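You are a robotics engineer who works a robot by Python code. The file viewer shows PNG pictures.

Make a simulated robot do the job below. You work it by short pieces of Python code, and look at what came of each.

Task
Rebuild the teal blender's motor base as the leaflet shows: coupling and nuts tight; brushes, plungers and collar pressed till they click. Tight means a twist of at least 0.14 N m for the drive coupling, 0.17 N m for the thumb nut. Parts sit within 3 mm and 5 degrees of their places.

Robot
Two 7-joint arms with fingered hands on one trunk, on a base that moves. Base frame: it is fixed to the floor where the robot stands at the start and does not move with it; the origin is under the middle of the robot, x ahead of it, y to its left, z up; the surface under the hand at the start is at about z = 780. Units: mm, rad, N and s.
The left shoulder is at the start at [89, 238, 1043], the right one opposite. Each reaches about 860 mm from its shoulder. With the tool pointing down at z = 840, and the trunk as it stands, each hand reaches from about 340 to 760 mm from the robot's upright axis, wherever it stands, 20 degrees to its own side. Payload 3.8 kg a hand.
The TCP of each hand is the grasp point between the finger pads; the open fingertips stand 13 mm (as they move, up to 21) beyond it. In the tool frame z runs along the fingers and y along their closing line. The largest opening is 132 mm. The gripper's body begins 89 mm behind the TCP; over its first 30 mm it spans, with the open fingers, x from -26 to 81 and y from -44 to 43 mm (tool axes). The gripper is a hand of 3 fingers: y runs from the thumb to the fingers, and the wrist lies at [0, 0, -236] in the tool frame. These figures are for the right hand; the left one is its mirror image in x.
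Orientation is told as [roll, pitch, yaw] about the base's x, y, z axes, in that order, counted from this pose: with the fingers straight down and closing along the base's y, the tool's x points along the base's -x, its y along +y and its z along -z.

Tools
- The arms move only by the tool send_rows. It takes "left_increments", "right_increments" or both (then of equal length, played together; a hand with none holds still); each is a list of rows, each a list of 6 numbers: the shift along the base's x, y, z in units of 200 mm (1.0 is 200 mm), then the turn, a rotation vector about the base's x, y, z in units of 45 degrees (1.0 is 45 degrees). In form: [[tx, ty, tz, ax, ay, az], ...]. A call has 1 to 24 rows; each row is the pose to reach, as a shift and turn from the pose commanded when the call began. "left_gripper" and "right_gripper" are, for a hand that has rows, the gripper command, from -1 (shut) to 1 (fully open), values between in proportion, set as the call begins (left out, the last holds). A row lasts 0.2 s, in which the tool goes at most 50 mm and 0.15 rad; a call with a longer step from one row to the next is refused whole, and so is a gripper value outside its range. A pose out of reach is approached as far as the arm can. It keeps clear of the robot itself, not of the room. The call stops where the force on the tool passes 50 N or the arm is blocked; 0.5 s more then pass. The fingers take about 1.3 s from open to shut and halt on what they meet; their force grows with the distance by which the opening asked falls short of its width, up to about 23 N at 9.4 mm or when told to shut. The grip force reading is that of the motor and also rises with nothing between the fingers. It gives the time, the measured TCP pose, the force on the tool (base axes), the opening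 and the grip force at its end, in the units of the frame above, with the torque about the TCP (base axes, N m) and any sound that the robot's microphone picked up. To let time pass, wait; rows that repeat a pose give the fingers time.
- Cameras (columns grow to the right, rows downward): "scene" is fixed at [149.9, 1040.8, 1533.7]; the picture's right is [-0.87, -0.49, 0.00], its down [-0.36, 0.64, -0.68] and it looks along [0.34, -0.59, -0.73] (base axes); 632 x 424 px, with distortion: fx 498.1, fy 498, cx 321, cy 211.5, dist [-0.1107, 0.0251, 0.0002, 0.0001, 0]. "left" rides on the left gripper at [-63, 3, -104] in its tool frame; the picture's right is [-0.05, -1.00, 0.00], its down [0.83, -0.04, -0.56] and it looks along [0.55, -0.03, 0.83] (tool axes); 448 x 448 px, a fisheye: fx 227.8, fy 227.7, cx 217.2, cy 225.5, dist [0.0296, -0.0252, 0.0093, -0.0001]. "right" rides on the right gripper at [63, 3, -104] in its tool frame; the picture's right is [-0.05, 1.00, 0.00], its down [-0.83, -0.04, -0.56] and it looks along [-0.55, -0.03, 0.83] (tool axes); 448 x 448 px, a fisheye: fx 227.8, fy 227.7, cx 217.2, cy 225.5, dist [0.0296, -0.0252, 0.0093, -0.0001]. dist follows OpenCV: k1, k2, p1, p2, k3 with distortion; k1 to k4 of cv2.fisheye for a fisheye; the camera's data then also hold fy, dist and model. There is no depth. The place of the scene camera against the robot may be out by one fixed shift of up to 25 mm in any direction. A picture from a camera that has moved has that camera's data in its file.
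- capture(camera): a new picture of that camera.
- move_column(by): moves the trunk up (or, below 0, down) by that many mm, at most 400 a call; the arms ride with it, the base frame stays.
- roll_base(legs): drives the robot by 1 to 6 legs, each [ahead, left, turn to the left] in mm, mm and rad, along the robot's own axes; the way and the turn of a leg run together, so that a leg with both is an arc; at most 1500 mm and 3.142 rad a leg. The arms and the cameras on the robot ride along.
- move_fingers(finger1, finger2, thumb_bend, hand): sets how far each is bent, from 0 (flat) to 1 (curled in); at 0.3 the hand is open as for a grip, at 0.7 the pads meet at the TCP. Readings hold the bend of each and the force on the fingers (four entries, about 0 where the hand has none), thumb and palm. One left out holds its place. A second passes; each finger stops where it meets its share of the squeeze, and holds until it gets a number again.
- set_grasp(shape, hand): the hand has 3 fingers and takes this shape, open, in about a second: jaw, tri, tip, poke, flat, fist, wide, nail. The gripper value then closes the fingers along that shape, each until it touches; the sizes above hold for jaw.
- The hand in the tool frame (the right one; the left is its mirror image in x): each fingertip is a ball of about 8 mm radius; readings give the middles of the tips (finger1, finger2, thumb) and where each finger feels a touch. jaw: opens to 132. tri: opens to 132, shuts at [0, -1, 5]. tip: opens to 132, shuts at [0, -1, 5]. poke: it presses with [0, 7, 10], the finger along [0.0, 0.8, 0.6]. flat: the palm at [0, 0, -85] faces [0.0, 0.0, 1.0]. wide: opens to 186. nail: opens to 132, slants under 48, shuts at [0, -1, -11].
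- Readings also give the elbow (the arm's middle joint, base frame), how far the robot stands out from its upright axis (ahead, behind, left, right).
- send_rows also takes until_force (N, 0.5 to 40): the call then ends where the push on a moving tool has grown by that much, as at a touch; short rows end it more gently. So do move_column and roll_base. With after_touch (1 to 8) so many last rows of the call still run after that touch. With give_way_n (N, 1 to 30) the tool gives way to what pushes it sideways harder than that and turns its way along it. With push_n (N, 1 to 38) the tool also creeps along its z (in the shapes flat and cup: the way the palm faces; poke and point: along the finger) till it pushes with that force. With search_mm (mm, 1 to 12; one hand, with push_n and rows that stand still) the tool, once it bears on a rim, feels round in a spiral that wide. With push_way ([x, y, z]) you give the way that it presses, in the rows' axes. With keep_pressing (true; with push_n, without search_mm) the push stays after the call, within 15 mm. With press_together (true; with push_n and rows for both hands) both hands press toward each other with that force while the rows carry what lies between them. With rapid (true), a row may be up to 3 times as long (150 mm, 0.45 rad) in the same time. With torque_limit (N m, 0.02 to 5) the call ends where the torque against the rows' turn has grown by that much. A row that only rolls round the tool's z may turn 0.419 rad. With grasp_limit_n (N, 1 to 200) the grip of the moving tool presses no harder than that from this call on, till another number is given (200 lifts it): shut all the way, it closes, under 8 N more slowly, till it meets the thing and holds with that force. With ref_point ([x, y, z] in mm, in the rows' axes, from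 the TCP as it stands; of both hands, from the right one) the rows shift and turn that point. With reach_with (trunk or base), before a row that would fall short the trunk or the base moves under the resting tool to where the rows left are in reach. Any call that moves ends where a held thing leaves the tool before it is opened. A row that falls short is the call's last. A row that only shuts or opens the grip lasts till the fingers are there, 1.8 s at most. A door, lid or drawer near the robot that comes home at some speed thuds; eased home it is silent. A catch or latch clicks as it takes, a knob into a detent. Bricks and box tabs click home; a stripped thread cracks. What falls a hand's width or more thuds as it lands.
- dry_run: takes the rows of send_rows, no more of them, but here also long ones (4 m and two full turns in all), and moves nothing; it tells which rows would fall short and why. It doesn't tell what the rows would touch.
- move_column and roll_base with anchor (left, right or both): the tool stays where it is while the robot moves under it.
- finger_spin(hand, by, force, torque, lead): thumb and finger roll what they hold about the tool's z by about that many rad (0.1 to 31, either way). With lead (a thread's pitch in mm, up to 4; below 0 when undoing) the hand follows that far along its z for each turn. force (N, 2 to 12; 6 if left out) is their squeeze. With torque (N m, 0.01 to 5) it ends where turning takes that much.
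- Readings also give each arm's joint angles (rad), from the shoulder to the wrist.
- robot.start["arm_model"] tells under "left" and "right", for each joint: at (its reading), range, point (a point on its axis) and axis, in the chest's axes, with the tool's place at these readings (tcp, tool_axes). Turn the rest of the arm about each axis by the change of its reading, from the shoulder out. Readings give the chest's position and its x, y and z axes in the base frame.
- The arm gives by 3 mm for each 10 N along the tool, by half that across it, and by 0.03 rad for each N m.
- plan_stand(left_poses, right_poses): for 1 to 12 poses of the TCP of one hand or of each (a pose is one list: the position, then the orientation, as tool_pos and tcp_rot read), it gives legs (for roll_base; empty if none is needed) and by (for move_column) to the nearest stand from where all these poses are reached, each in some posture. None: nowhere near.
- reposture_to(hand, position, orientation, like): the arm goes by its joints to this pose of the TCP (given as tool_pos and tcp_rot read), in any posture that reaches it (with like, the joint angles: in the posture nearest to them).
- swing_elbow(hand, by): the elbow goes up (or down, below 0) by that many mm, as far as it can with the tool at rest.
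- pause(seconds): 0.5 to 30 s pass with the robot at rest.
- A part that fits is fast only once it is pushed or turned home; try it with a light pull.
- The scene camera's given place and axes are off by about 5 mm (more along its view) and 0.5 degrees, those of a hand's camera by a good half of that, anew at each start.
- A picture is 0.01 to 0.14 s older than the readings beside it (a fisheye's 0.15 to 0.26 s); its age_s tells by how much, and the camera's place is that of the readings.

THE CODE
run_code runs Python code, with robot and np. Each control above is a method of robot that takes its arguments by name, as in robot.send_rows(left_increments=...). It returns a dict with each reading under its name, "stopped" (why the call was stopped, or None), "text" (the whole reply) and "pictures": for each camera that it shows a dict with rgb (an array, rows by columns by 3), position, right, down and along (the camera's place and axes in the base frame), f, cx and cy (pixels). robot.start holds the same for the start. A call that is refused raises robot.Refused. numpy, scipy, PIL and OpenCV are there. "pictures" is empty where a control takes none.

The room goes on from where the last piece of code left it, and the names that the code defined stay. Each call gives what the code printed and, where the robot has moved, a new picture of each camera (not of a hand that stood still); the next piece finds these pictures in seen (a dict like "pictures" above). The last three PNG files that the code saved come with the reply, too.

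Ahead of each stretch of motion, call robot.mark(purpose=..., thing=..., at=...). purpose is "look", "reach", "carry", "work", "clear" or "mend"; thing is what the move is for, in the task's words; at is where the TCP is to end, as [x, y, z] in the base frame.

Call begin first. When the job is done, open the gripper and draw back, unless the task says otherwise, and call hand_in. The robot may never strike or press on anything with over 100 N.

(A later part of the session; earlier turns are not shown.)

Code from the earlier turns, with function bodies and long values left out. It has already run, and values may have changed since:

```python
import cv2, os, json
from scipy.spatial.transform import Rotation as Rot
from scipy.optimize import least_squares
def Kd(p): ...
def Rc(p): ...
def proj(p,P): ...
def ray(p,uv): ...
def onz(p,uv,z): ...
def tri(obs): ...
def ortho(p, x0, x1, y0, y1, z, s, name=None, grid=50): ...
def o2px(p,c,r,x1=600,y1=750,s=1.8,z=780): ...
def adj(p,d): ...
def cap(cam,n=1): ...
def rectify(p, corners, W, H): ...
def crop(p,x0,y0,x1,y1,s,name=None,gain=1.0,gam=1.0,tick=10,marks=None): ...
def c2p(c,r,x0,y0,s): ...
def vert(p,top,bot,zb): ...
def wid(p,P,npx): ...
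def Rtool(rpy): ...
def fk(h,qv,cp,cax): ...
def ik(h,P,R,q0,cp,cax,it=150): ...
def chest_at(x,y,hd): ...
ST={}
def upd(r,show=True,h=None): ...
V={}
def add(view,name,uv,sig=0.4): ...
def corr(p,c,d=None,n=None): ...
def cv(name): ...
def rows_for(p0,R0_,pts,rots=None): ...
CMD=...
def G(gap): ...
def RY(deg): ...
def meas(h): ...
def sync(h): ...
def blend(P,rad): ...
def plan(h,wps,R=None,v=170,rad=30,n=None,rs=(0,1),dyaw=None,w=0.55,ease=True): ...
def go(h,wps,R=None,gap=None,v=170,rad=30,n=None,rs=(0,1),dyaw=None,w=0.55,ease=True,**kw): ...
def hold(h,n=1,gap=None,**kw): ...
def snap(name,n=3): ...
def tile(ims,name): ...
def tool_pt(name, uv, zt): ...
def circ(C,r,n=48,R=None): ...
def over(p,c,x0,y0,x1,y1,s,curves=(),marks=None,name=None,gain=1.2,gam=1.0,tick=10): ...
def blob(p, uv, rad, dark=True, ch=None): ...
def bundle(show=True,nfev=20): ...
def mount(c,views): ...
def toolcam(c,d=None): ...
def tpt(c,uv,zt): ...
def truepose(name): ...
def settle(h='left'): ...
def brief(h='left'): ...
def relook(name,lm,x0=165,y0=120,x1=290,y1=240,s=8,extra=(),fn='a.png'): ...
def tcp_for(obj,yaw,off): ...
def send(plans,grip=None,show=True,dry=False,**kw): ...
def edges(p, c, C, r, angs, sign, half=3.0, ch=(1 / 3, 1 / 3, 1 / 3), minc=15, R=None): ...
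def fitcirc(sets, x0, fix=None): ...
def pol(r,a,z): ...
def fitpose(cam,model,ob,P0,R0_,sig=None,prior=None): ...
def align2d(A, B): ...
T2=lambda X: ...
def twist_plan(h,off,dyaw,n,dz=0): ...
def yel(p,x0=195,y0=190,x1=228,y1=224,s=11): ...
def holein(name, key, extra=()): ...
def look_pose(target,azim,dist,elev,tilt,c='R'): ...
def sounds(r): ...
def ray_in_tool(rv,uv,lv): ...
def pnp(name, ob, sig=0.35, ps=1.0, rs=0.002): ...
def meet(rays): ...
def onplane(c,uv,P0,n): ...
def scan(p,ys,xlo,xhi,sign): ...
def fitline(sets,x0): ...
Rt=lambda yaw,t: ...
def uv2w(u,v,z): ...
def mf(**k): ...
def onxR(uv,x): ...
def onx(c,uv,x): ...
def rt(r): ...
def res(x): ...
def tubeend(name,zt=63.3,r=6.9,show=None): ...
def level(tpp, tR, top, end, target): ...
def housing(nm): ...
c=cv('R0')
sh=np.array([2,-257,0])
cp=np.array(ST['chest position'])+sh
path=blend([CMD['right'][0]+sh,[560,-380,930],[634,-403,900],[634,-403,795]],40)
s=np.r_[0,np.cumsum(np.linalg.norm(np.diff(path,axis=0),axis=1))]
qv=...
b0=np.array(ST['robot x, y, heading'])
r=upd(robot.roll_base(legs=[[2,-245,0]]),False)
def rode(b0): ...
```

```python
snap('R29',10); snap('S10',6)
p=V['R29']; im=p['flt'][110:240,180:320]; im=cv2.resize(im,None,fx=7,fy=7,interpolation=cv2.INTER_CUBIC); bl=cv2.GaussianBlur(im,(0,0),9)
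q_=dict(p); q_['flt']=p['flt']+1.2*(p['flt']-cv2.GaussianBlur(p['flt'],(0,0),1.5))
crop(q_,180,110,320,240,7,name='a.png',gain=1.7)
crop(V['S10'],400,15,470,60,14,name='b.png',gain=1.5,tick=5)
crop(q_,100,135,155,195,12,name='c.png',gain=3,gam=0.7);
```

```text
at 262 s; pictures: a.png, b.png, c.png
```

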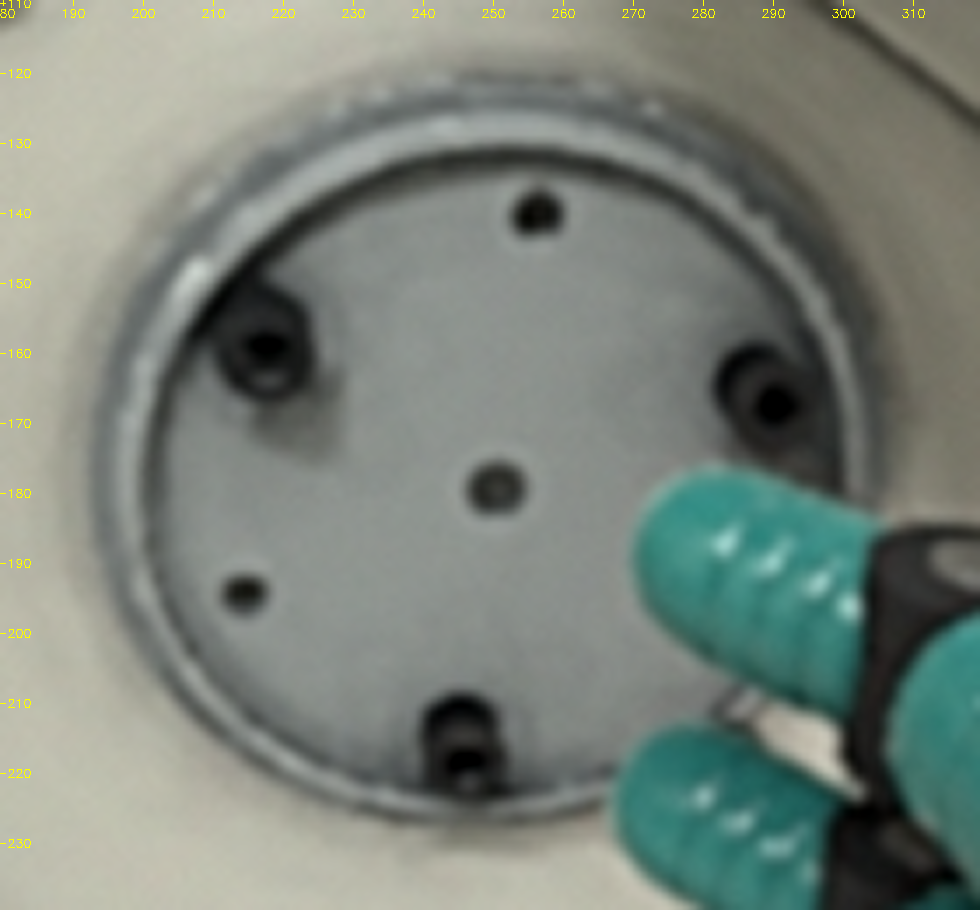

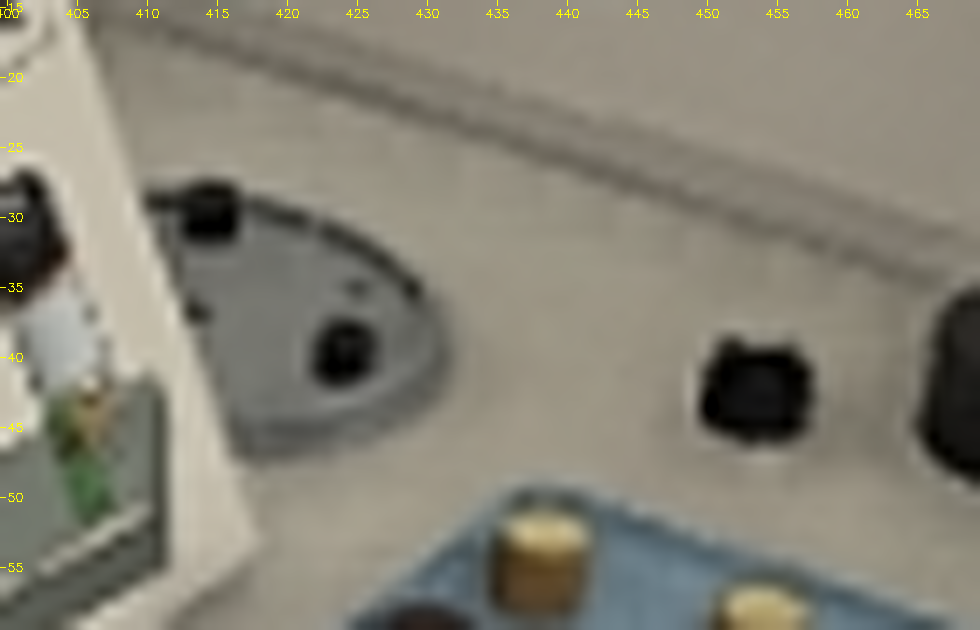

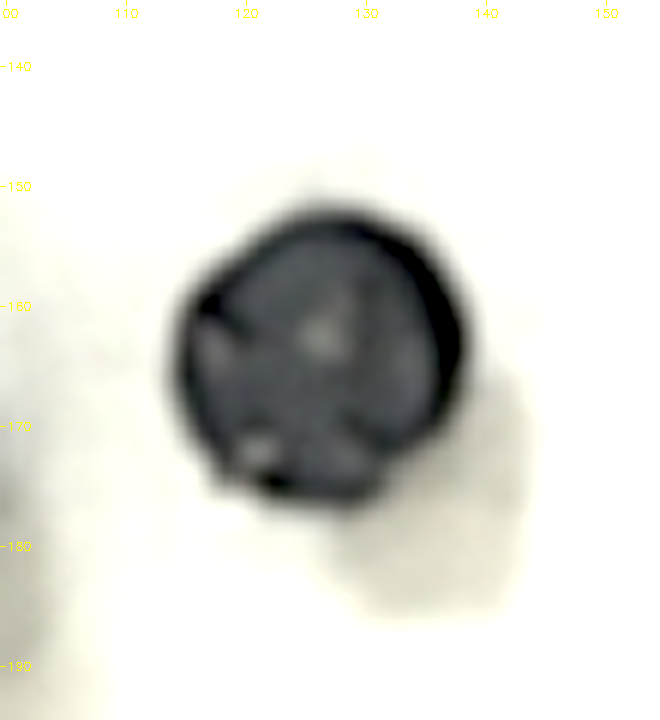

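```python
p=V['R29']; c=cv('R29')
U={k:blob(p,u,rd)[0] for k,u,rd in [('c',(250.3,179.3),7),('h1',(256.3,140.1),5.5),('h2',(214.4,194.3),5.5)]}; print(U)
for z in (783,785,787,789):
    X={k:onz(c,[u],z)[0] for k,u in U.items()}; print(z,X['c'],[np.linalg.norm(X[k]-X['c']).round(2) for k in ('h1','h2')],np.linalg.norm(X['h1']-X['h2']).round(2),[np.degrees(np.arctan2(*(X[k]-X['c'])[1::-1])).round(1) for k in ('h1','h2')])
PC=onz(c,[U['c']],785)[0]
def zfit(uv,r0,z0):
    f=lambda x:np.linalg.norm(onz(c,uv,x[0])[:,:2]-PC[:2],axis=1)-x[1]
    s=least_squares(f,[z0,r0],loss='soft_l1',f_scale=0.3); return s.x,np.sqrt(np.mean(s.fun**2))
e=edges(p,c,np.r_[PC[:2],790],52,np.arange(0,360,5),+1,4,minc=4); print('lip inner',len(e),zfit(e,52,790),fitcirc([(c,e)],[*PC,52],{2:790}))
e2=edges(p,c,np.r_[PC[:2],790],55.5,np.arange(0,360,5),-1,2.5,minc=3); print('lip outer',len(e2),zfit(e2,55,790))
bs=np.array([(217.6,158.9),(290.0,167.2),(246.2,218.3)]); print('boss',zfit(bs,41,795))
print('flange',np.linalg.norm(onz(c,[[192.7,175],[306,168],[250,120],[212,135.5],[286,131]],785)[:,:2]-PC[:2],axis=1),np.linalg.norm(onz(c,[[250,120],[212,135.5],[286,131]],781)[:,:2]-PC[:2],axis=1))
print('card',onz(c,[[241,72]],781), 'coupling',onz(c,[[127.5,162]],790))
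cs=cv('S10'); ims=[over(V['S10'],cs,405,22,440,52,18,[circ(np.r_[PC[:2],781],59),circ(np.r_[PC[:2],790],55)],gain=1.5,tick=5)]; tile(ims,'a.png')
# the card's right edge
n_=np.array([np.cos(np.radians(-6.6))*np.cos(np.radians(30)),np.sin(np.radians(-6.6))*np.cos(np.radians(30)),-np.sin(np.radians(30))]); K0=onz(c,[[241,72]],781)[0]
d=ray(c,np.array([[300,93.],[350,121],[398,155]])); print(c['position']+d*(((K0-c['position'])@n_)/(d@n_))[:,None])
```

```text
{'c': array([250.43, 179.33]), 'h1': array([256.35, 139.98]), 'h2': array([214.42, 194.44])}
783 [ 635.2  -401.18  783.  ] [np.float64(42.17), np.float64(41.64)] 72.57 [np.float64(107.3), np.float64(-132.7)]
785 [ 634.6  -400.55  785.  ] [np.float64(41.78), np.float64(41.26)] 71.92 [np.float64(107.3), np.float64(-132.7)]
787 [ 634.01 -399.93  787.  ] [np.float64(41.4), np.float64(40.89)] 71.26 [np.float64(107.3), np.float64(-132.7)]
789 [ 633.42 -399.3   789.  ] [np.float64(41.02), np.float64(40.51)] 70.6 [np.float64(107.3), np.float64(-132.7)]
lip inner 62 (array([790.05,  52.03]), np.float64(0.6141369751948036)) (array([ 634.66, -400.55,  790.  ,   52.04]), np.float64(0.6105768247625931))
lip outer 58 (array([787.86,  56.02]), np.float64(0.602153716941705))
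boss (array([794.28,  41.76]), np.float64(0.09688965481810476))
flange [59.53 60.57 61.15 59.97 61.44] [60.63 59.45 61.53]
card [[ 582.86 -306.35  781.  ]] coupling [[ 509.82 -425.76  790.  ]]
[[ 620.61 -308.88  846.45]
 [ 642.2  -312.62  884.34]
 [ 659.   -315.55  913.84]]
at 262 s; pictures: a.png
```

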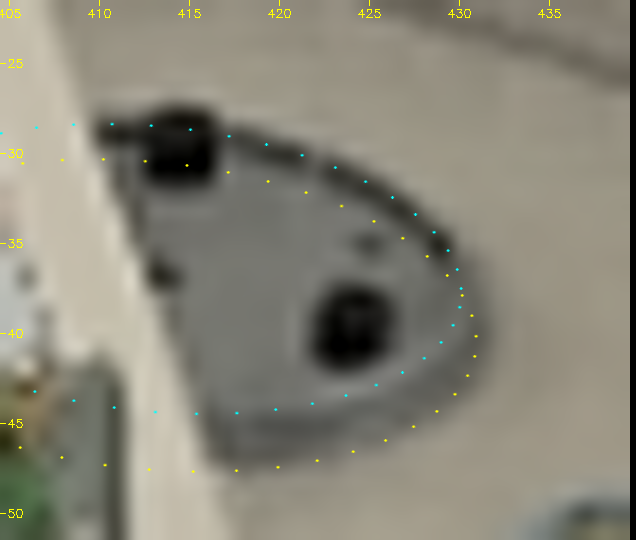

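```python
PY=-63; off=np.array([2.4,2.4]) # reading minus command here
tq=tcp_for([634.2,-400.2],PY,(0.3,0.2))-off
go('right',[[*tq,865],[*tq,812]],R=RY(PY),gap=132,v=110,rad=25,show=False); brief('right')
settle(); snap('R30',10); print(V['R30']['tp'],ST['right_fingertips'],ST['right_elbow'])
p=V['R30']; q_=dict(p); q_['flt']=p['flt']+1.2*(p['flt']-cv2.GaussianBlur(p['flt'],(0,0),1.5))
crop(q_,80,95,360,300,5,name='a.png',gain=1.7);
```

```text
right [636.1, -399.3, 811.7] cmd [ 631.76 -402.96  812.  ] F [0.7, 0.5, 0.3] gap 131.7 ff [0.1, 0.1, 0.0, 0.0, 0.0, 0.0] stop None t 263.7
[ 636.  -399.2  811.8] [[12.4, 73.7, 4.8], [-12.3, 74.0, 4.7], [0.0, -76.0, 4.2]] [343.7, -348.4, 1061.1]
at 264 s; pictures: scene, right, a.png
```

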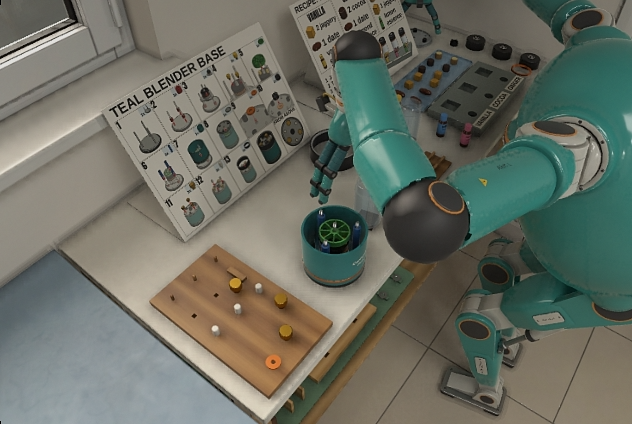

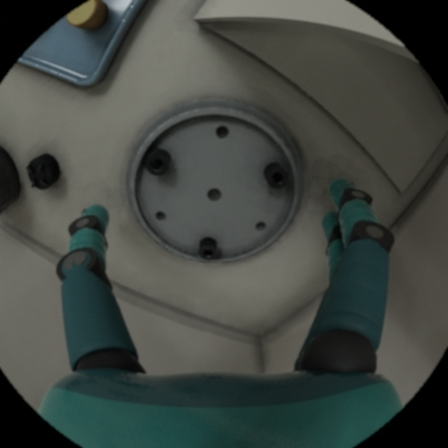

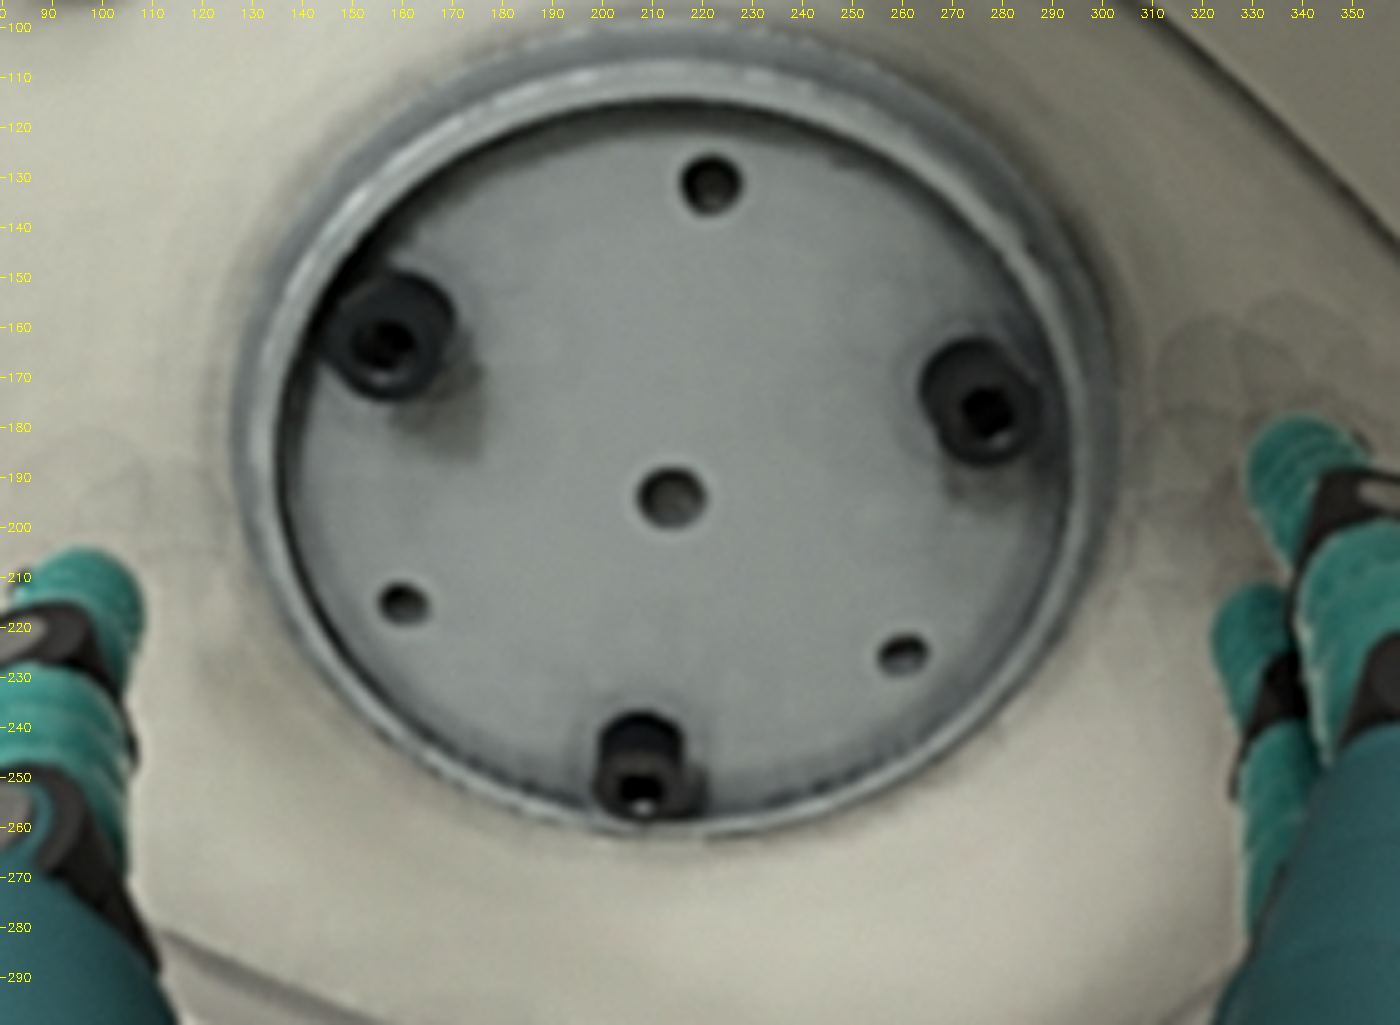

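```python
k=toolcam('R'); p=V['R30']
def holes(nm,guess,rad=(9,8.5,7.5,7.5)):
    return {kk:blob(V[nm],u,rd)[0] for (kk,u),rd in zip(guess.items(),rad)}
U=holes('R30',{'c':(213.7,194),'h1':(221.8,131.3),'h2':(160.2,215.3),'h3':(260.2,225.4)}); print(U)
PM={'c':np.zeros(3)}
for i,a in enumerate((0,-120,120)): PM['h%d'%(i+1)]=41*np.array([np.cos(np.radians(a)),np.sin(np.radians(a)),0])
def flatfit(U,z0=25):
    def res(x):
        R=Rot.from_euler('z',x[3]).as_matrix(); return (proj(k,np.array([PM[kk] for kk in U])@R.T+x[:3])-np.array(list(U.values()))).ravel()
    s=least_squares(res,[0,0,z0,0]); return s.x,s.fun
x,f=flatfit(U); print(x,np.degrees(x[3]),f.round(2)); PC=x[:3]
def zfit(uv,r0,z0):
    f=lambda x:np.linalg.norm(tpt('R',uv,x[0])[:,:2]-PC[:2],axis=1)-x[1]
    s=least_squares(f,[z0,r0],loss='soft_l1',f_scale=0.3); return (PC[2]-s.x[0]).round(2),s.x[1].round(2),np.sqrt(np.mean(s.fun**2)).round(2)
e=edges(p,k,PC-[0,0,5],52,np.arange(0,360,5),+1,3,minc=4); print('lip inner',len(e),zfit(e,52,PC[2]-5))
e2=edges(p,k,PC-[0,0,5],55.3,np.arange(0,360,5),-1,2,minc=3); print('lip outer',len(e2),zfit(e2,55,PC[2]-5))
bs=np.array([(156.3,163.0),(277.3,177.0),(207.8,252.5)]); print('boss',zfit(bs,41,PC[2]-9))
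over(p,k,110,90,320,275,6,[circ(PC-[0,0,5],52,96),circ(PC-[0,0,5],55.3,96),circ(PC,59.3,96),circ(PC+[0,0,5],59.3,96),circ(PC,52,96)],name='a.png',gain=1.7);
print('face z',V['R30']['tp'][2]-PC[2], [ (blob(p,U[kk],8.5)[1]*np.linalg.norm(tpt('R',[U[kk]],PC[2])[0]-k['position'])/228).round(1) for kk in U])
```

```text
{'c': array([213.62, 193.81]), 'h1': array([221.67, 131.14]), 'h2': array([159.93, 215.18]), 'h3': array([260.23, 225.23])}
[ 0.52 -1.22 25.25  0.17] 9.59206259466474 [ 0.08 -0.04 -0.02 -0.07  0.06  0.06 -0.11  0.06]
lip inner 72 (np.float64(5.54), np.float64(51.33), np.float64(0.27))
lip outer 64 (np.float64(4.24), np.float64(55.02), np.float64(0.25))
boss (np.float64(10.43), np.float64(41.07), np.float64(0.03))
face z 786.5464494848559 [np.float64(8.0), np.float64(6.9), np.float64(6.4), np.float64(6.4)]
at 264 s; pictures: a.png
```

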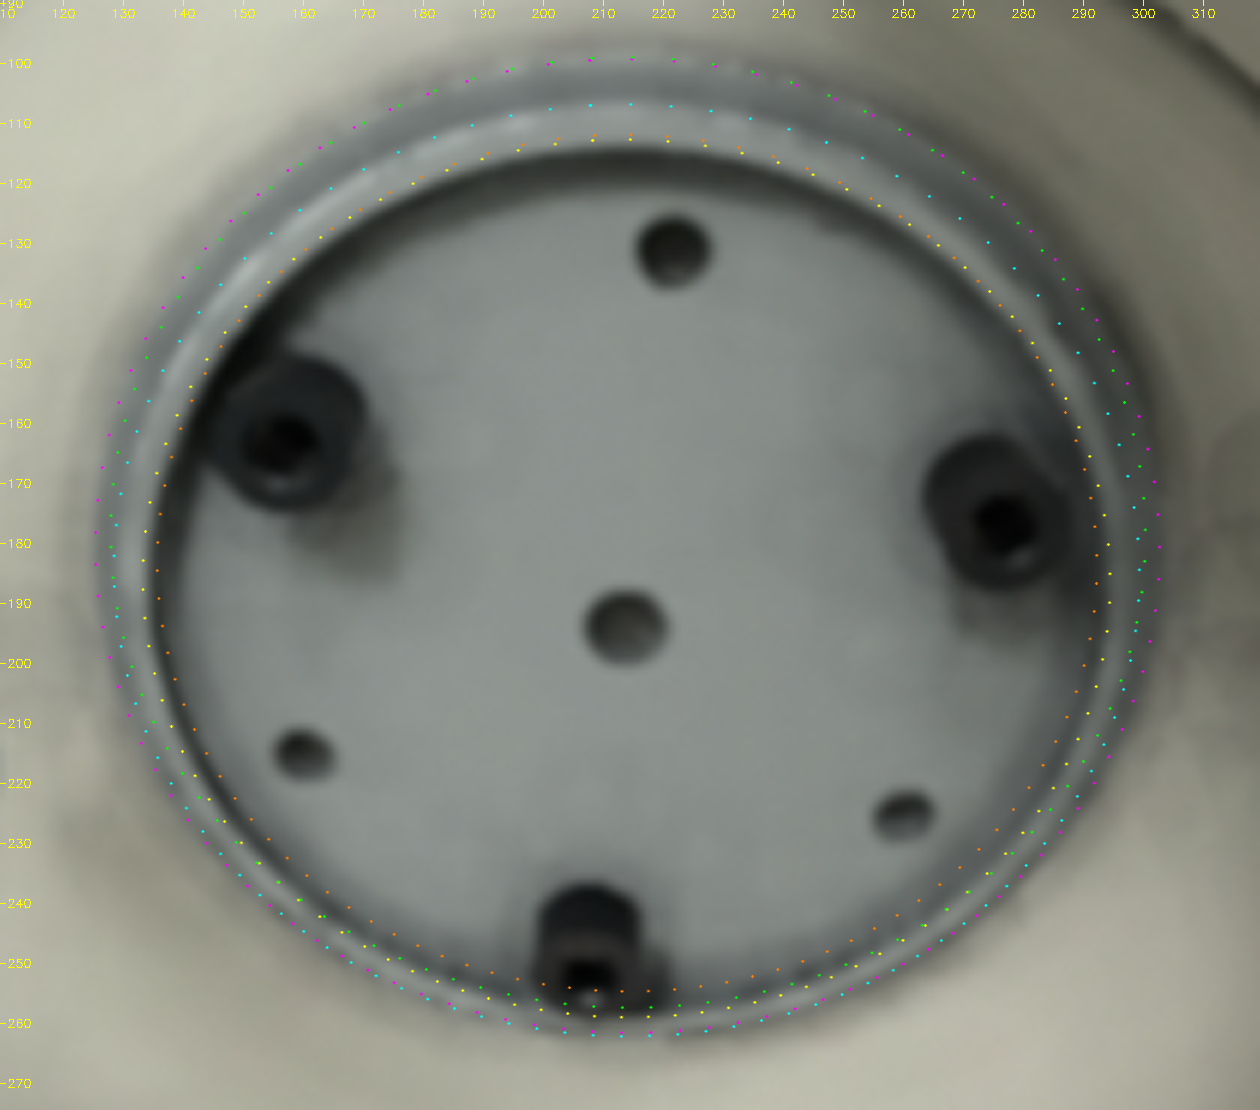

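```python
p0,Ra=CMD['right']; tgt=p0+Ra@np.array([0.5,-1.4,13.1])
go('right',[tgt],n=4,show=False); brief('right')
hold('right',1,gap=85,grasp_limit_n=10,show=False); brief('right')
settle(); brief('right'); print(ST['right_fingertips'],ST['right_mean force'],ST.get('right_touch')); snap('R31',6)
def plate(nm,x0):
    R=Rot.from_euler('z',x0[3]).as_matrix(); g={kk:proj(k,R@PM[kk]+x0[:3])[0] for kk in PM}
    U=holes(nm,g,(10,9.5,8,8))
    Pp,Rp,f=fitpose(k,PM,U,np.array(x0[:3]),R)
    x,f2=flatfit(U,x0[2]); print(nm,'flat',x[:3].round(2),np.degrees(x[3]).round(2),np.abs(f2).max().round(2),'| free',Pp.round(2),Rot.from_matrix(Rp).as_euler('xyz',degrees=True).round(2)); return x,Pp,Rp
x,Pp,Rp=plate('R31',np.array([0,0.2,12.2,0.167]))
crop(V['R31'],70,90,370,300,4,name='a.png',gain=1.7);
```

```text
right [633.7, -399.4, 799.2] cmd [ 630.28 -403.15  798.9 ] F [0.1, 1.0, 0.6] gap 131.7 ff [0.0, 0.0, 0.0, 0.1, 0.0, 0.0] stop None t 265.3
  right [634.1, -399.4, 801.6] cmd [ 630.28 -403.15  798.9 ] F [1.2, 0.4, 3.6] gap 91.9 ff [2.1, 1.4, 0.0, 0.0, 2.3, 0.1] stop None t 266.8
  right [634.9, -398.4, 803.1] cmd [ 630.28 -403.15  798.9 ] F [1.3, 1.9, 6.2] gap 84.3 ff [2.6, 3.2, 0.1, 0.0, 2.9, 0.0] stop None t 267.3
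[[12.3, 47.2, 5.0], [-12.1, 49.2, 4.6], [-0.2, -53.5, 4.6]] [1.28, 0.55, 5.98] [[8.9, 48.4, 13.2], [-8.5, 49.9, 13.9], [0.7, -58.4, 12.7]]
R31 flat [-0.23 -3.41 15.11] 9.22 0.38 | free [-0.36 -3.39 15.46] [ 0.76 -0.65  9.34]
at 267 s; pictures: scene, right, a.png
```

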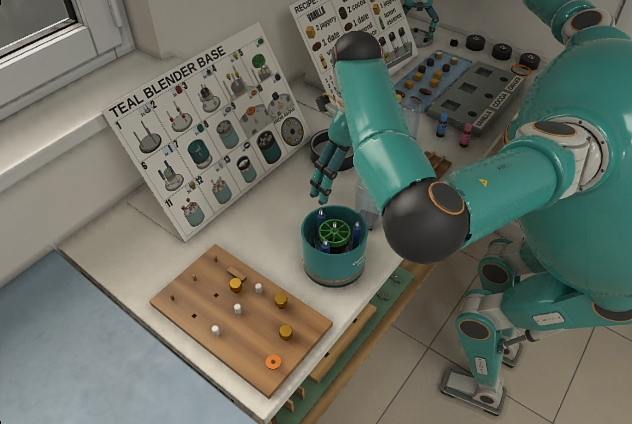

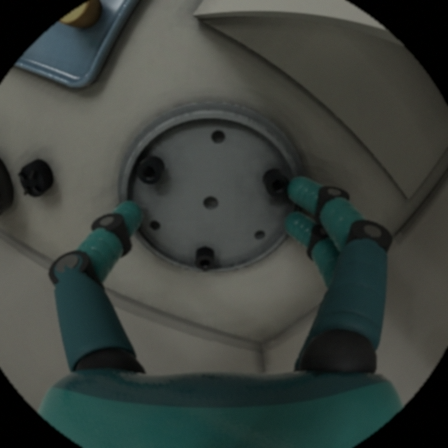

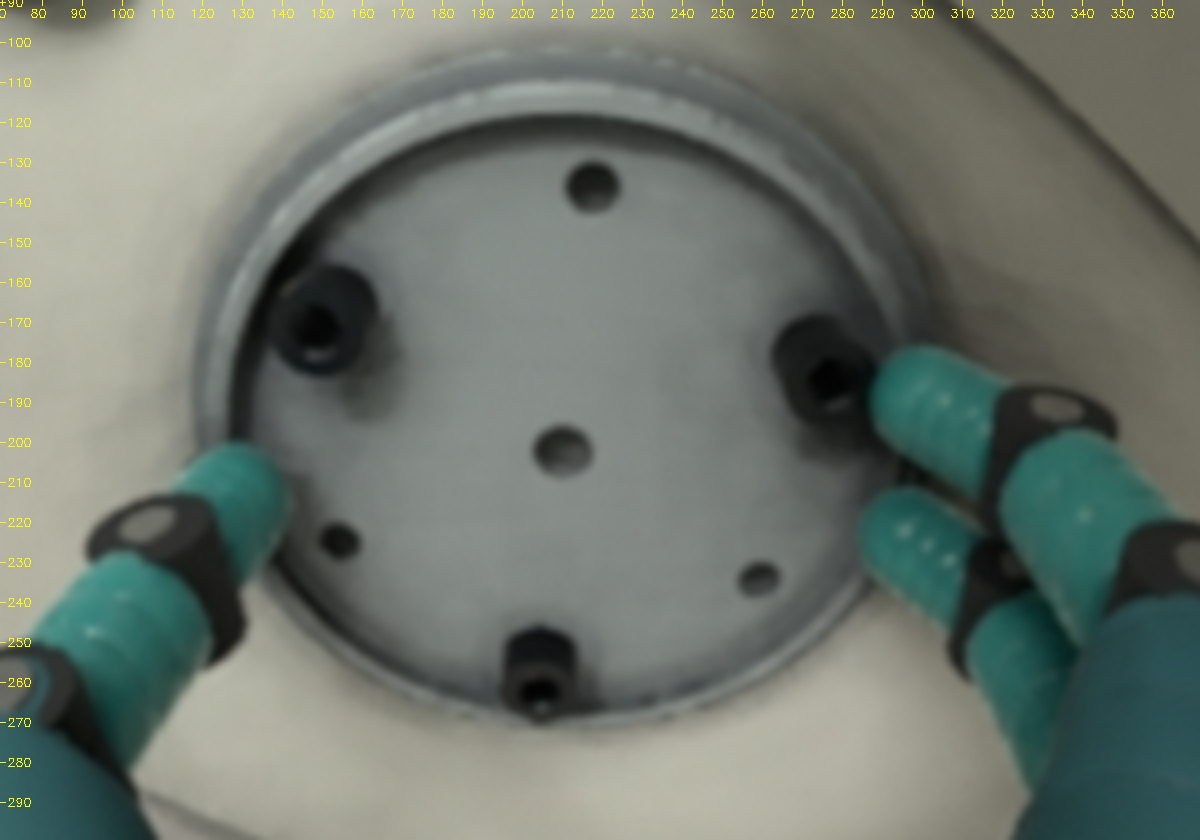

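```python
robot.mark(purpose='mend',thing='top plate: grip anew at its outer edge',at=[634,-400,794])
p0,Ra=CMD['right']
go('right',[p0+[0,0,5]],n=4,gap=132,show=False); brief('right')
settle(); snap('R32',4); x,Pp,Rp=plate('R32',np.array([0,-1.5,17,0.16])); print(V['R32']['tp'],ST['right_fingertips'])
```

```text
right [634.3, -400.5, 803.0] cmd [ 630.28 -403.15  803.9 ] F [-0.5, -0.1, -0.3] gap 130.5 ff [0.1, 0.1, 0.0, 0.0, 0.0, 0.1] stop None t 269.7
R32 flat [-0.8  -1.49 20.91] 10.17 11.71 | free [ 2.33  0.41 17.53] [ 30.41 -20.61  11.67]
[ 634.4 -400.5  803.1] [[11.5, 73.3, 5.2], [-12.0, 73.0, 5.4], [-0.4, -74.8, 4.1]]
at 270 s; pictures: scene, right
```

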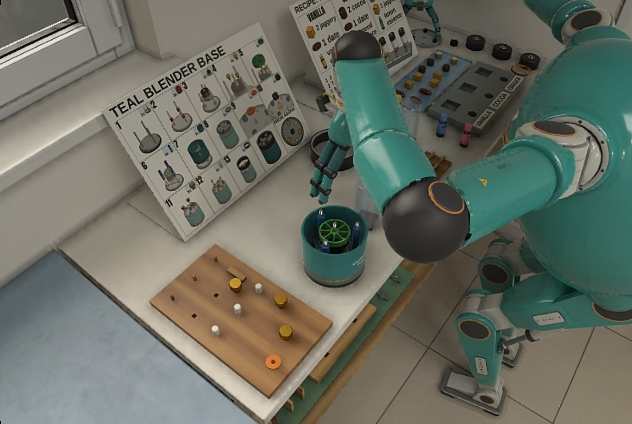

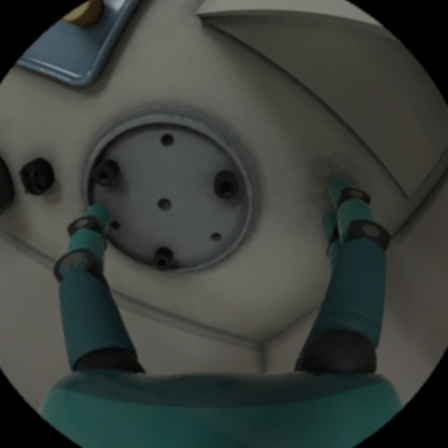

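```python
x,Pp,Rp=plate('R32',np.r_[tpt('R',[[164.8,204.5]],17)[0],0.16]); x,Pp,Rp=plate('R32',x)
tpp,tR=truepose('R32'); print(tpp+tR@x[:3]); c=cv('R32'); print('coupling',onz(c,[[37.5,176]],792),'tray corner',onz(c,[[92,84]],788))
p=V['R32']; q_=dict(p); q_['flt']=p['flt']+1.2*(p['flt']-cv2.GaussianBlur(p['flt'],(0,0),1.5))
crop(q_,10,95,280,285,5,name='a.png',gain=1.9);
PC=x[:3]
e=edges(p,k,PC-[0,0,5],51.5,np.arange(-60,200,5),+1,3,minc=4); print('lip inner',len(e),zfit(e,52,PC[2]-5))
e2=edges(p,k,PC-[0,0,5],55.3,np.arange(-60,200,5),-1,2,minc=3); print('lip outer',len(e2),zfit(e2,55,PC[2]-5))
```

```text
R32 flat [ -0.02 -32.37  15.67] 10.67 0.34 | free [ -0.21 -32.48  16.11] [ 0.5  -0.71 10.66]
R32 flat [ -0.02 -32.37  15.67] 10.67 0.33 | free [ -0.19 -32.47  16.07] [ 0.51 -0.64 10.68]
[ 605.92 -414.74  787.24]
coupling [[ 513.61 -426.19  792.  ]] tray corner [[ 541.91 -358.61  788.  ]]
lip inner 52 (np.float64(5.04), np.float64(51.5), np.float64(0.49))
lip outer 46 (np.float64(4.11), np.float64(54.85), np.float64(0.34))
at 270 s; pictures: a.png
```

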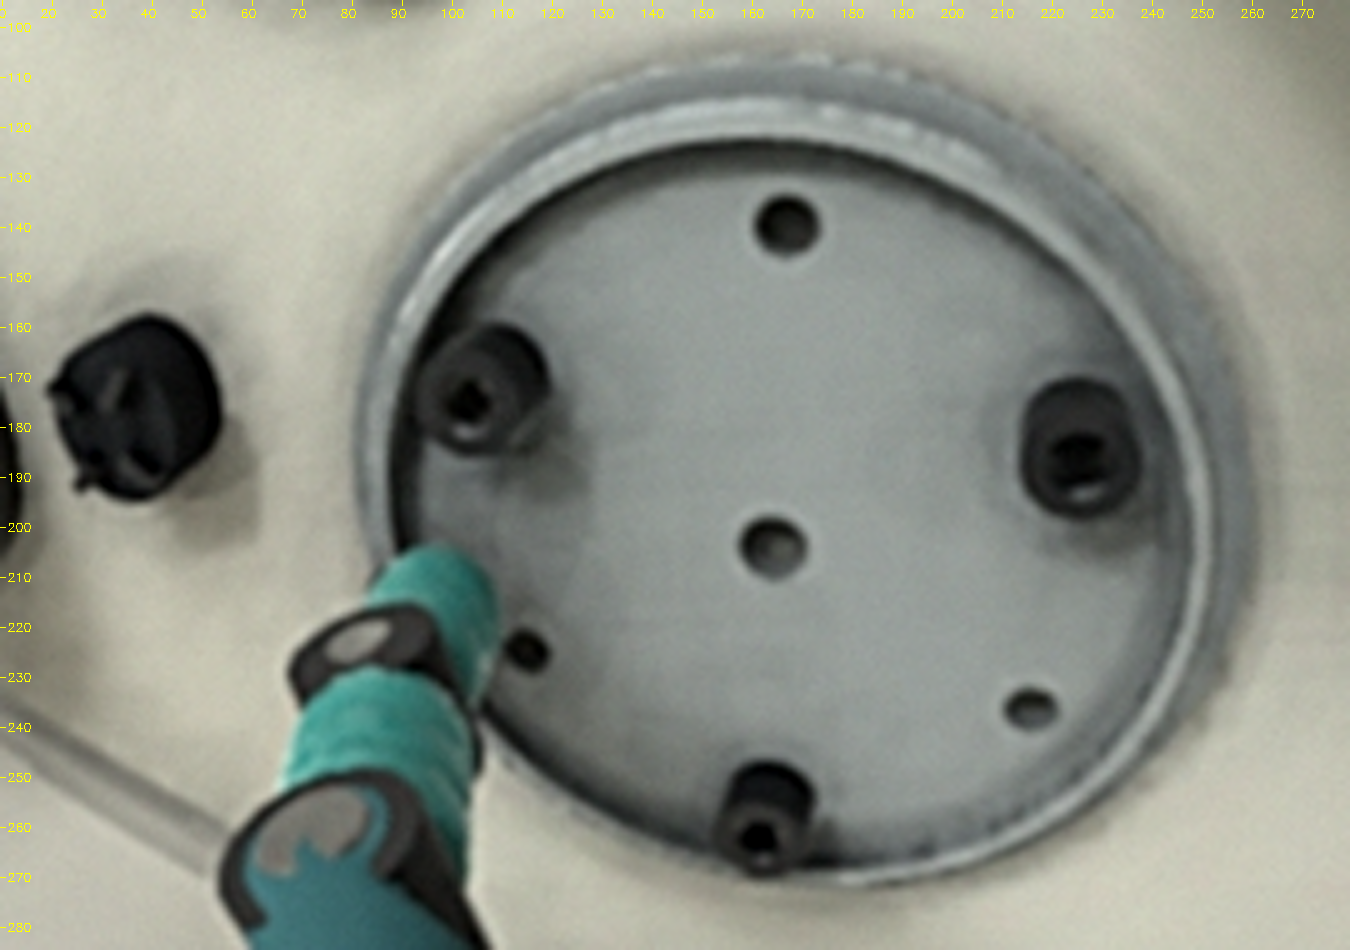

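```python
p0,Ra=CMD['right']; sft=Ra@np.array([0,-32.5,0])
go('right',[p0+[0,0,9],p0+sft+[0,0,9],p0+sft+[0,0,-3]],v=60,rad=4,show=False); brief('right')
go('right',[p0+sft+[0,0,-13]],v=15,until_force=1.5,show=False); brief('right')
settle(); snap('R33',4); x,Pp,Rp=plate('R33',np.array([0,0,7,0.186])); print(V['R33']['tp'],ST['right_fingertips'],ST['right_mean force'],ST['right_finger forces'])
```

```text
right [605.5, -413.7, 799.8] cmd [ 601.33 -417.9   800.9 ] F [0.2, -0.1, 0.4] gap 130.5 ff [0.1, 0.0, 0.0, 0.0, 0.1, 0.1] stop None t 271.7
  right [605.1, -414.4, 793.8] cmd [ 605.1 -414.4  793.8] F [-0.2, 0.4, 0.4] gap 130.5 ff [0.2, 0.1, 0.0, 0.0, 0.4, 0.1] stop stopped in row 5 (right hand): the force on the tool changed by as much as was asked; the commanded pose now lies on the row's line, as far along as the tool got t 273.4
R33 flat [ 0.09 -0.38  5.71] 10.54 0.12 | free [-0.02 -0.37  5.99] [ 0.13 -0.53 10.58]
[ 605.1 -414.4  793.8] [[11.5, 73.3, 5.2], [-12.4, 74.1, 5.6], [-0.4, -74.8, 4.1]] [0.1, -0.4, 0.38] [0.3, 0.1, 0.0, 0.1, 0.3, 0.0]
at 274 s; pictures: scene, right
```

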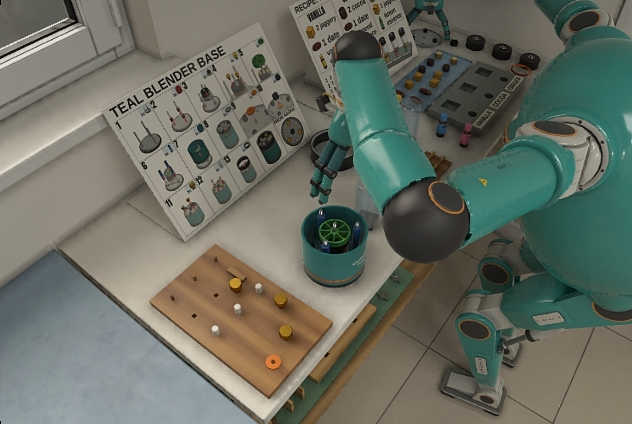

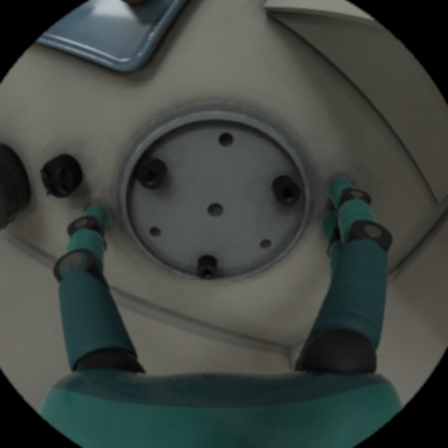

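```python
hold('right',1,gap=100,grasp_limit_n=10,show=False); brief('right')
settle(); brief('right'); print(ST['right_fingertips'],ST['right_mean force'],ST.get('right_touch')); snap('R34',4)
x,Pp,Rp=plate('R34',x)
```

```text
right [605.1, -414.4, 794.3] cmd [ 605.1 -414.4  793.8] F [0.0, 0.8, 2.4] gap 116.2 ff [0.1, 0.5, 0.0, 0.1, 1.4, 0.0] stop None t 274.6
  right [604.7, -415.3, 793.2] cmd [ 605.1 -414.4  793.8] F [-0.1, -0.8, 2.3] gap 114.3 ff [1.7, 2.3, 0.1, 0.0, 4.3, 0.0] stop None t 275.1
[[11.9, 63.5, 5.5], [-11.6, 63.4, 6.2], [0.0, -65.8, 4.9]] [-0.57, -0.16, 2.47] [[11.6, 58.0, 8.7], [-11.1, 58.0, 8.9], [-0.4, -59.2, 7.1]]
R34 flat [ 0.27 -0.23  6.8 ] 10.7 0.11 | free [ 0.28 -0.22  6.78] [ 0.16  0.03 10.72]
at 275 s; pictures: scene, right
```

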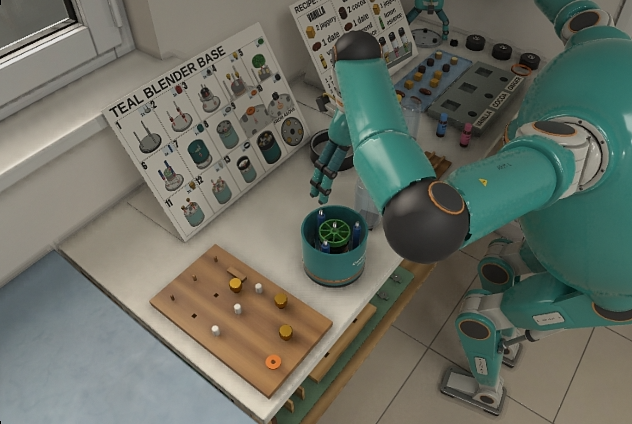

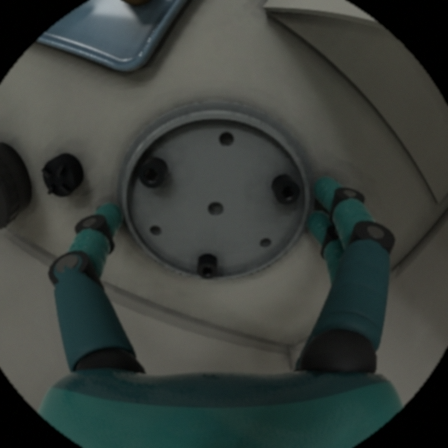

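```python
robot.mark(purpose='carry',thing='top plate',at=[420.5,520.6,896])
p0,Ra=CMD['right']
go('right',[p0+[0,0,10]],n=3,show=False); brief('right')
for i in range(2):
    settle(); brief('right'); print(ST['right_fingertips'],ST['right_mean force'],ST.get('right_touch')); snap('R35',3)
    x,Pp,Rp=plate('R35',x)
```

```text
right [603.9, -415.3, 803.4] cmd [ 605.1 -414.4  803.4] F [0.0, 0.3, 1.8] gap 96.3 ff [0.4, 0.7, 0.0, 0.0, 1.2, 0.0] stop stopped in row 3 (right hand): the held thing left the tool; the commanded pose is now the measured one t 276.3
  right [606.3, -413.0, 802.8] cmd [ 605.1 -414.4  803.4] F [1.6, -0.2, 3.1] gap 88.3 ff [0.5, 0.3, 0.1, 0.0, 2.1, 0.1] stop None t 276.8
[[12.3, 51.1, 5.8], [-12.1, 51.7, 6.0], [-0.1, -50.6, 5.2]] [0.83, 0.07, 2.79] [[12.2, 49.6, 11.6], [-11.5, 51.5, 14.3], [-0.4, -53.8, 13.1]]
R35 flat [ 5.1  -0.72 -0.78] 10.02 6.46 | free [4.97 0.08 5.04] [  5.86 -33.9   10.49]
  right [604.3, -414.6, 802.6] cmd [ 605.1 -414.4  803.4] F [0.6, 0.3, 1.2] gap 93.5 ff [0.0, 0.0, 0.1, 0.0, 1.2, 0.0] stop None t 277.3
[[11.3, 56.5, 5.1], [-12.4, 56.2, 5.2], [0.3, -56.8, 4.8]] [0.47, 0.66, 1.85] [None, None, [-0.3, -55.7, 13.4]]
R35 flat [ 5.85 -1.07 -2.22] 10.25 5.68 | free [ 8.28 -0.95 -8.2 ] [-0.14 10.57  9.88]
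at 277 s; pictures: scene, right
```

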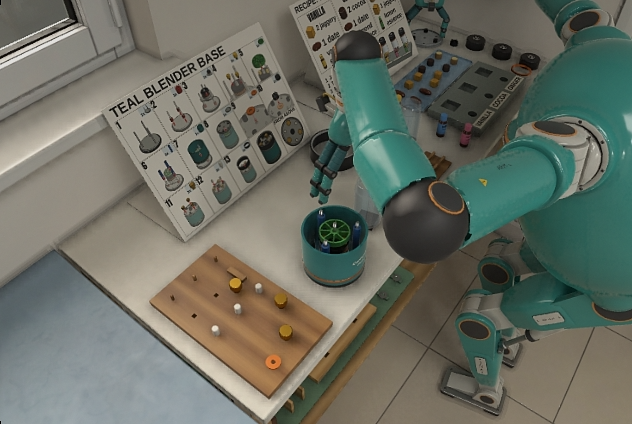

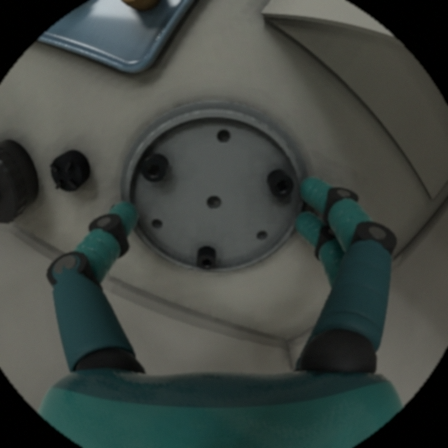

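```python
robot.mark(purpose='mend',thing='top plate: grip anew with the tips pressed down',at=[605,-414,792])
snap('R35',4); x,Pp,Rp=plate('R35',np.r_[tpt('R',[[213.8,202]],15)[0],0.186]); x,Pp,Rp=plate('R35',x)
p0,Ra=CMD['right']; sft=Ra@np.array([x[0]-0.2,x[1]+0.3,0])
go('right',[p0+[0,0,5]],n=2,show=False); 
go('right',[p0+sft+[0,0,5]],n=3,gap=124,show=False); brief('right')
go('right',[p0+sft+[0,0,-11]],v=20,until_force=1.5,show=False); brief('right'); print(ST['right_fingertips'],ST.get('right_touch'))
settle(); snap('R36',4); x,Pp,Rp=plate('R36',np.array([0,0,6,0.186])); print(V['R36']['tp'],ST['right_fingertips'],ST['right_mean force'],ST['right_finger forces'],ST.get('right_touch'))
p=V['R36']; q_=dict(p); q_['flt']=p['flt']+1.2*(p['flt']-cv2.GaussianBlur(p['flt'],(0,0),1.5))
tile([crop(q_,50,170,150,270,7,gain=1.9),crop(q_,290,160,390,260,7,gain=1.9)],'a.png')
```

```text
R35 flat [ 0.23 -1.35 14.87] 10.48 0.21 | free [ 0.2  -1.33 14.94] [ 0.47 -0.15 10.56]
R35 flat [ 0.22 -1.34 14.87] 10.47 0.2 | free [ 0.19 -1.33 14.94] [ 0.44 -0.14 10.54]
  right [604.7, -416.1, 808.1] cmd [ 604.16 -414.85  808.4 ] F [0.6, 0.4, 0.8] gap 123.4 ff [0.0, 0.0, 0.0, 0.0, 0.1, 0.0] stop None t 279.7
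  right [604.9, -414.5, 791.8] cmd [ 604.16 -414.85  792.4 ] F [0.0, -0.3, 1.2] gap 123.7 ff [0.4, 0.2, 0.0, 0.0, 0.7, 0.1] stop stopped in row 6 (right hand): the force on the tool changed by as much as was asked; the commanded pose now lies on the row's line, as far along as the tool got t 281.6
[[11.6, 69.8, 4.7], [-12.0, 70.0, 5.3], [-0.3, -71.6, 3.6]] [None, None, [0.3, -71.1, 12.2]]
R36 flat [ 0.19 -0.71  5.51] 10.46 0.11 | free [ 0.17 -0.71  5.56] [ 0.05 -0.09 10.47]
[ 604.9 -414.5  791.8] [[11.6, 69.8, 4.7], [-12.0, 70.0, 5.3], [-0.3, -71.6, 3.6]] [0.17, -0.1, 1.22] [0.3, 0.3, 0.1, 0.0, 0.7, 0.1] [None, None, [0.6, -71.5, 12.0]]
at 282 s; pictures: scene, right, a.png
```

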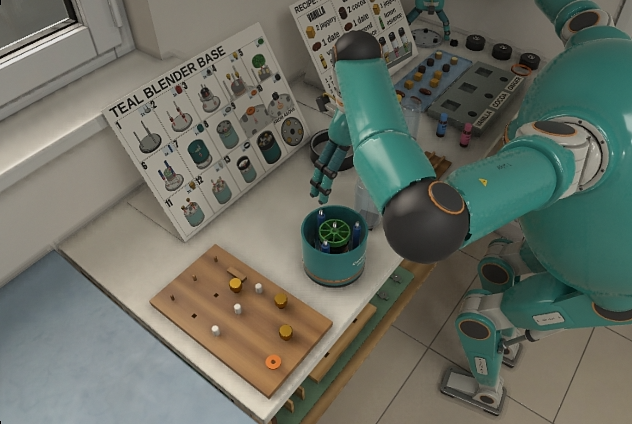

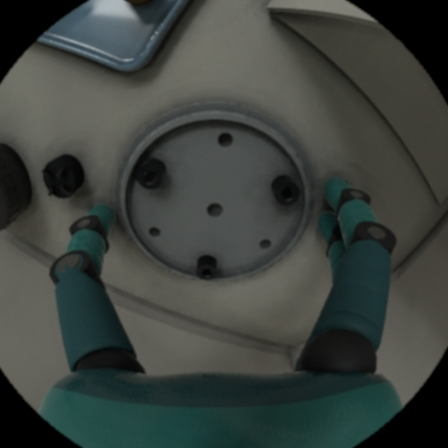

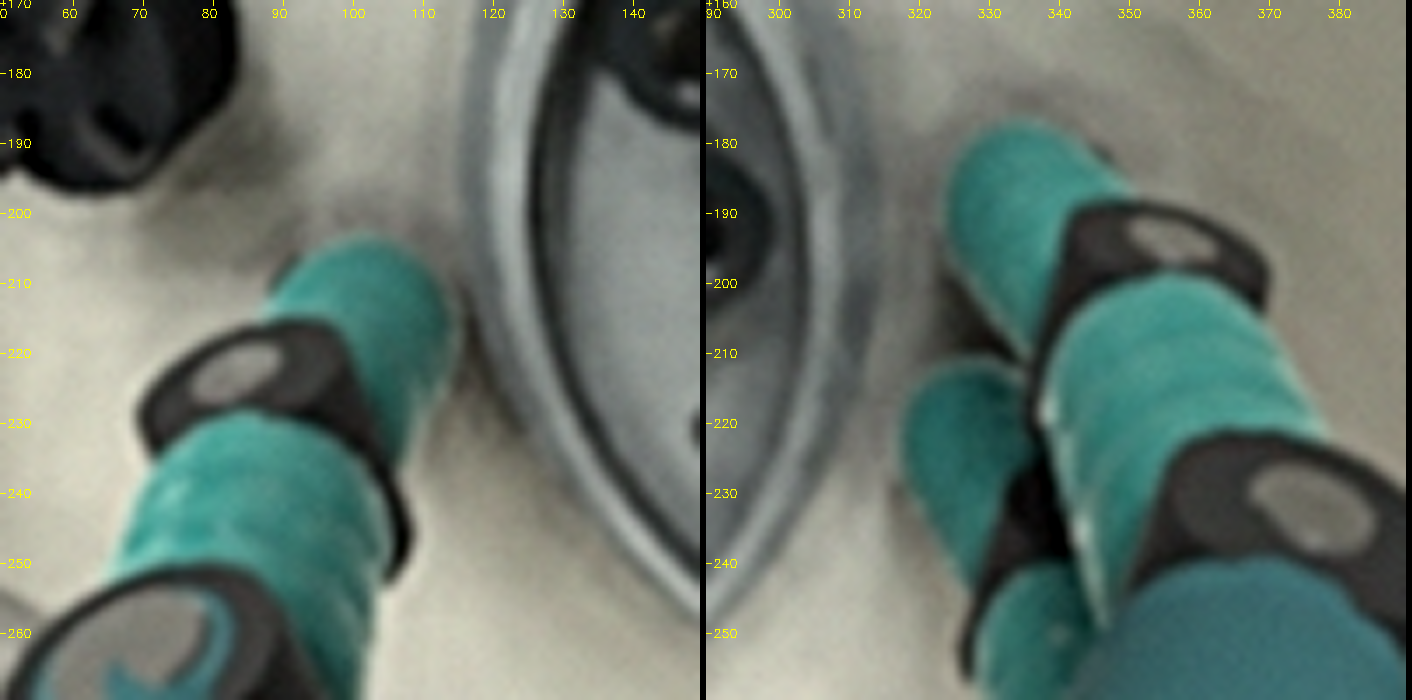

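```python
def rep(nm='R37'):
    global x,Pp,Rp
    brief('right'); print('  tips',ST['right_fingertips'],'touch',ST.get('right_touch'),'gf',ST['right_grip_force']); snap(nm,3); x,Pp,Rp=plate(nm,x)
hold('right',3,gap=115,grasp_limit_n=20,show=False); rep()
hold('right',8,push_n=16,show=False); rep()
```

```text
right [602.5, -415.5, 792.8] cmd [ 604.16 -414.85  792.4 ] F [-0.4, 0.1, 2.6] gap 115.2 ff [1.7, 1.6, 0.0, 0.0, 3.6, 0.1] stop None t 283.5
  tips [[11.8, 65.7, 6.1], [-12.2, 65.2, 6.4], [-0.5, -65.1, 4.0]] touch [[11.1, 58.2, 9.1], [-10.0, 58.5, 8.8], [0.0, -59.3, 7.9]] gf 5.0
R37 flat [0.22 0.71 6.7 ] 10.63 0.08 | free [0.35 0.71 6.37] [ 0.02  0.59 10.6 ]
  right [604.7, -415.8, 791.7] cmd [ 604.16 -414.85  791.7 ] F [1.1, 0.2, 14.9] gap 116.1 ff [3.2, 3.7, 0.0, 0.0, 8.1, 0.0] stop None t 285.5
  tips [[12.5, 65.8, 4.8], [-11.7, 65.9, 5.0], [-0.1, -66.7, 4.1]] touch [[10.5, 71.4, 13.5], [-12.0, 70.1, 12.2], [0.0, -70.9, 12.3]] gf 2.2
R37 flat [0.19 0.42 5.7 ] 10.53 0.09 | free [0.23 0.42 5.61] [ 0.14  0.16 10.54]
at 286 s; pictures: scene, right
```

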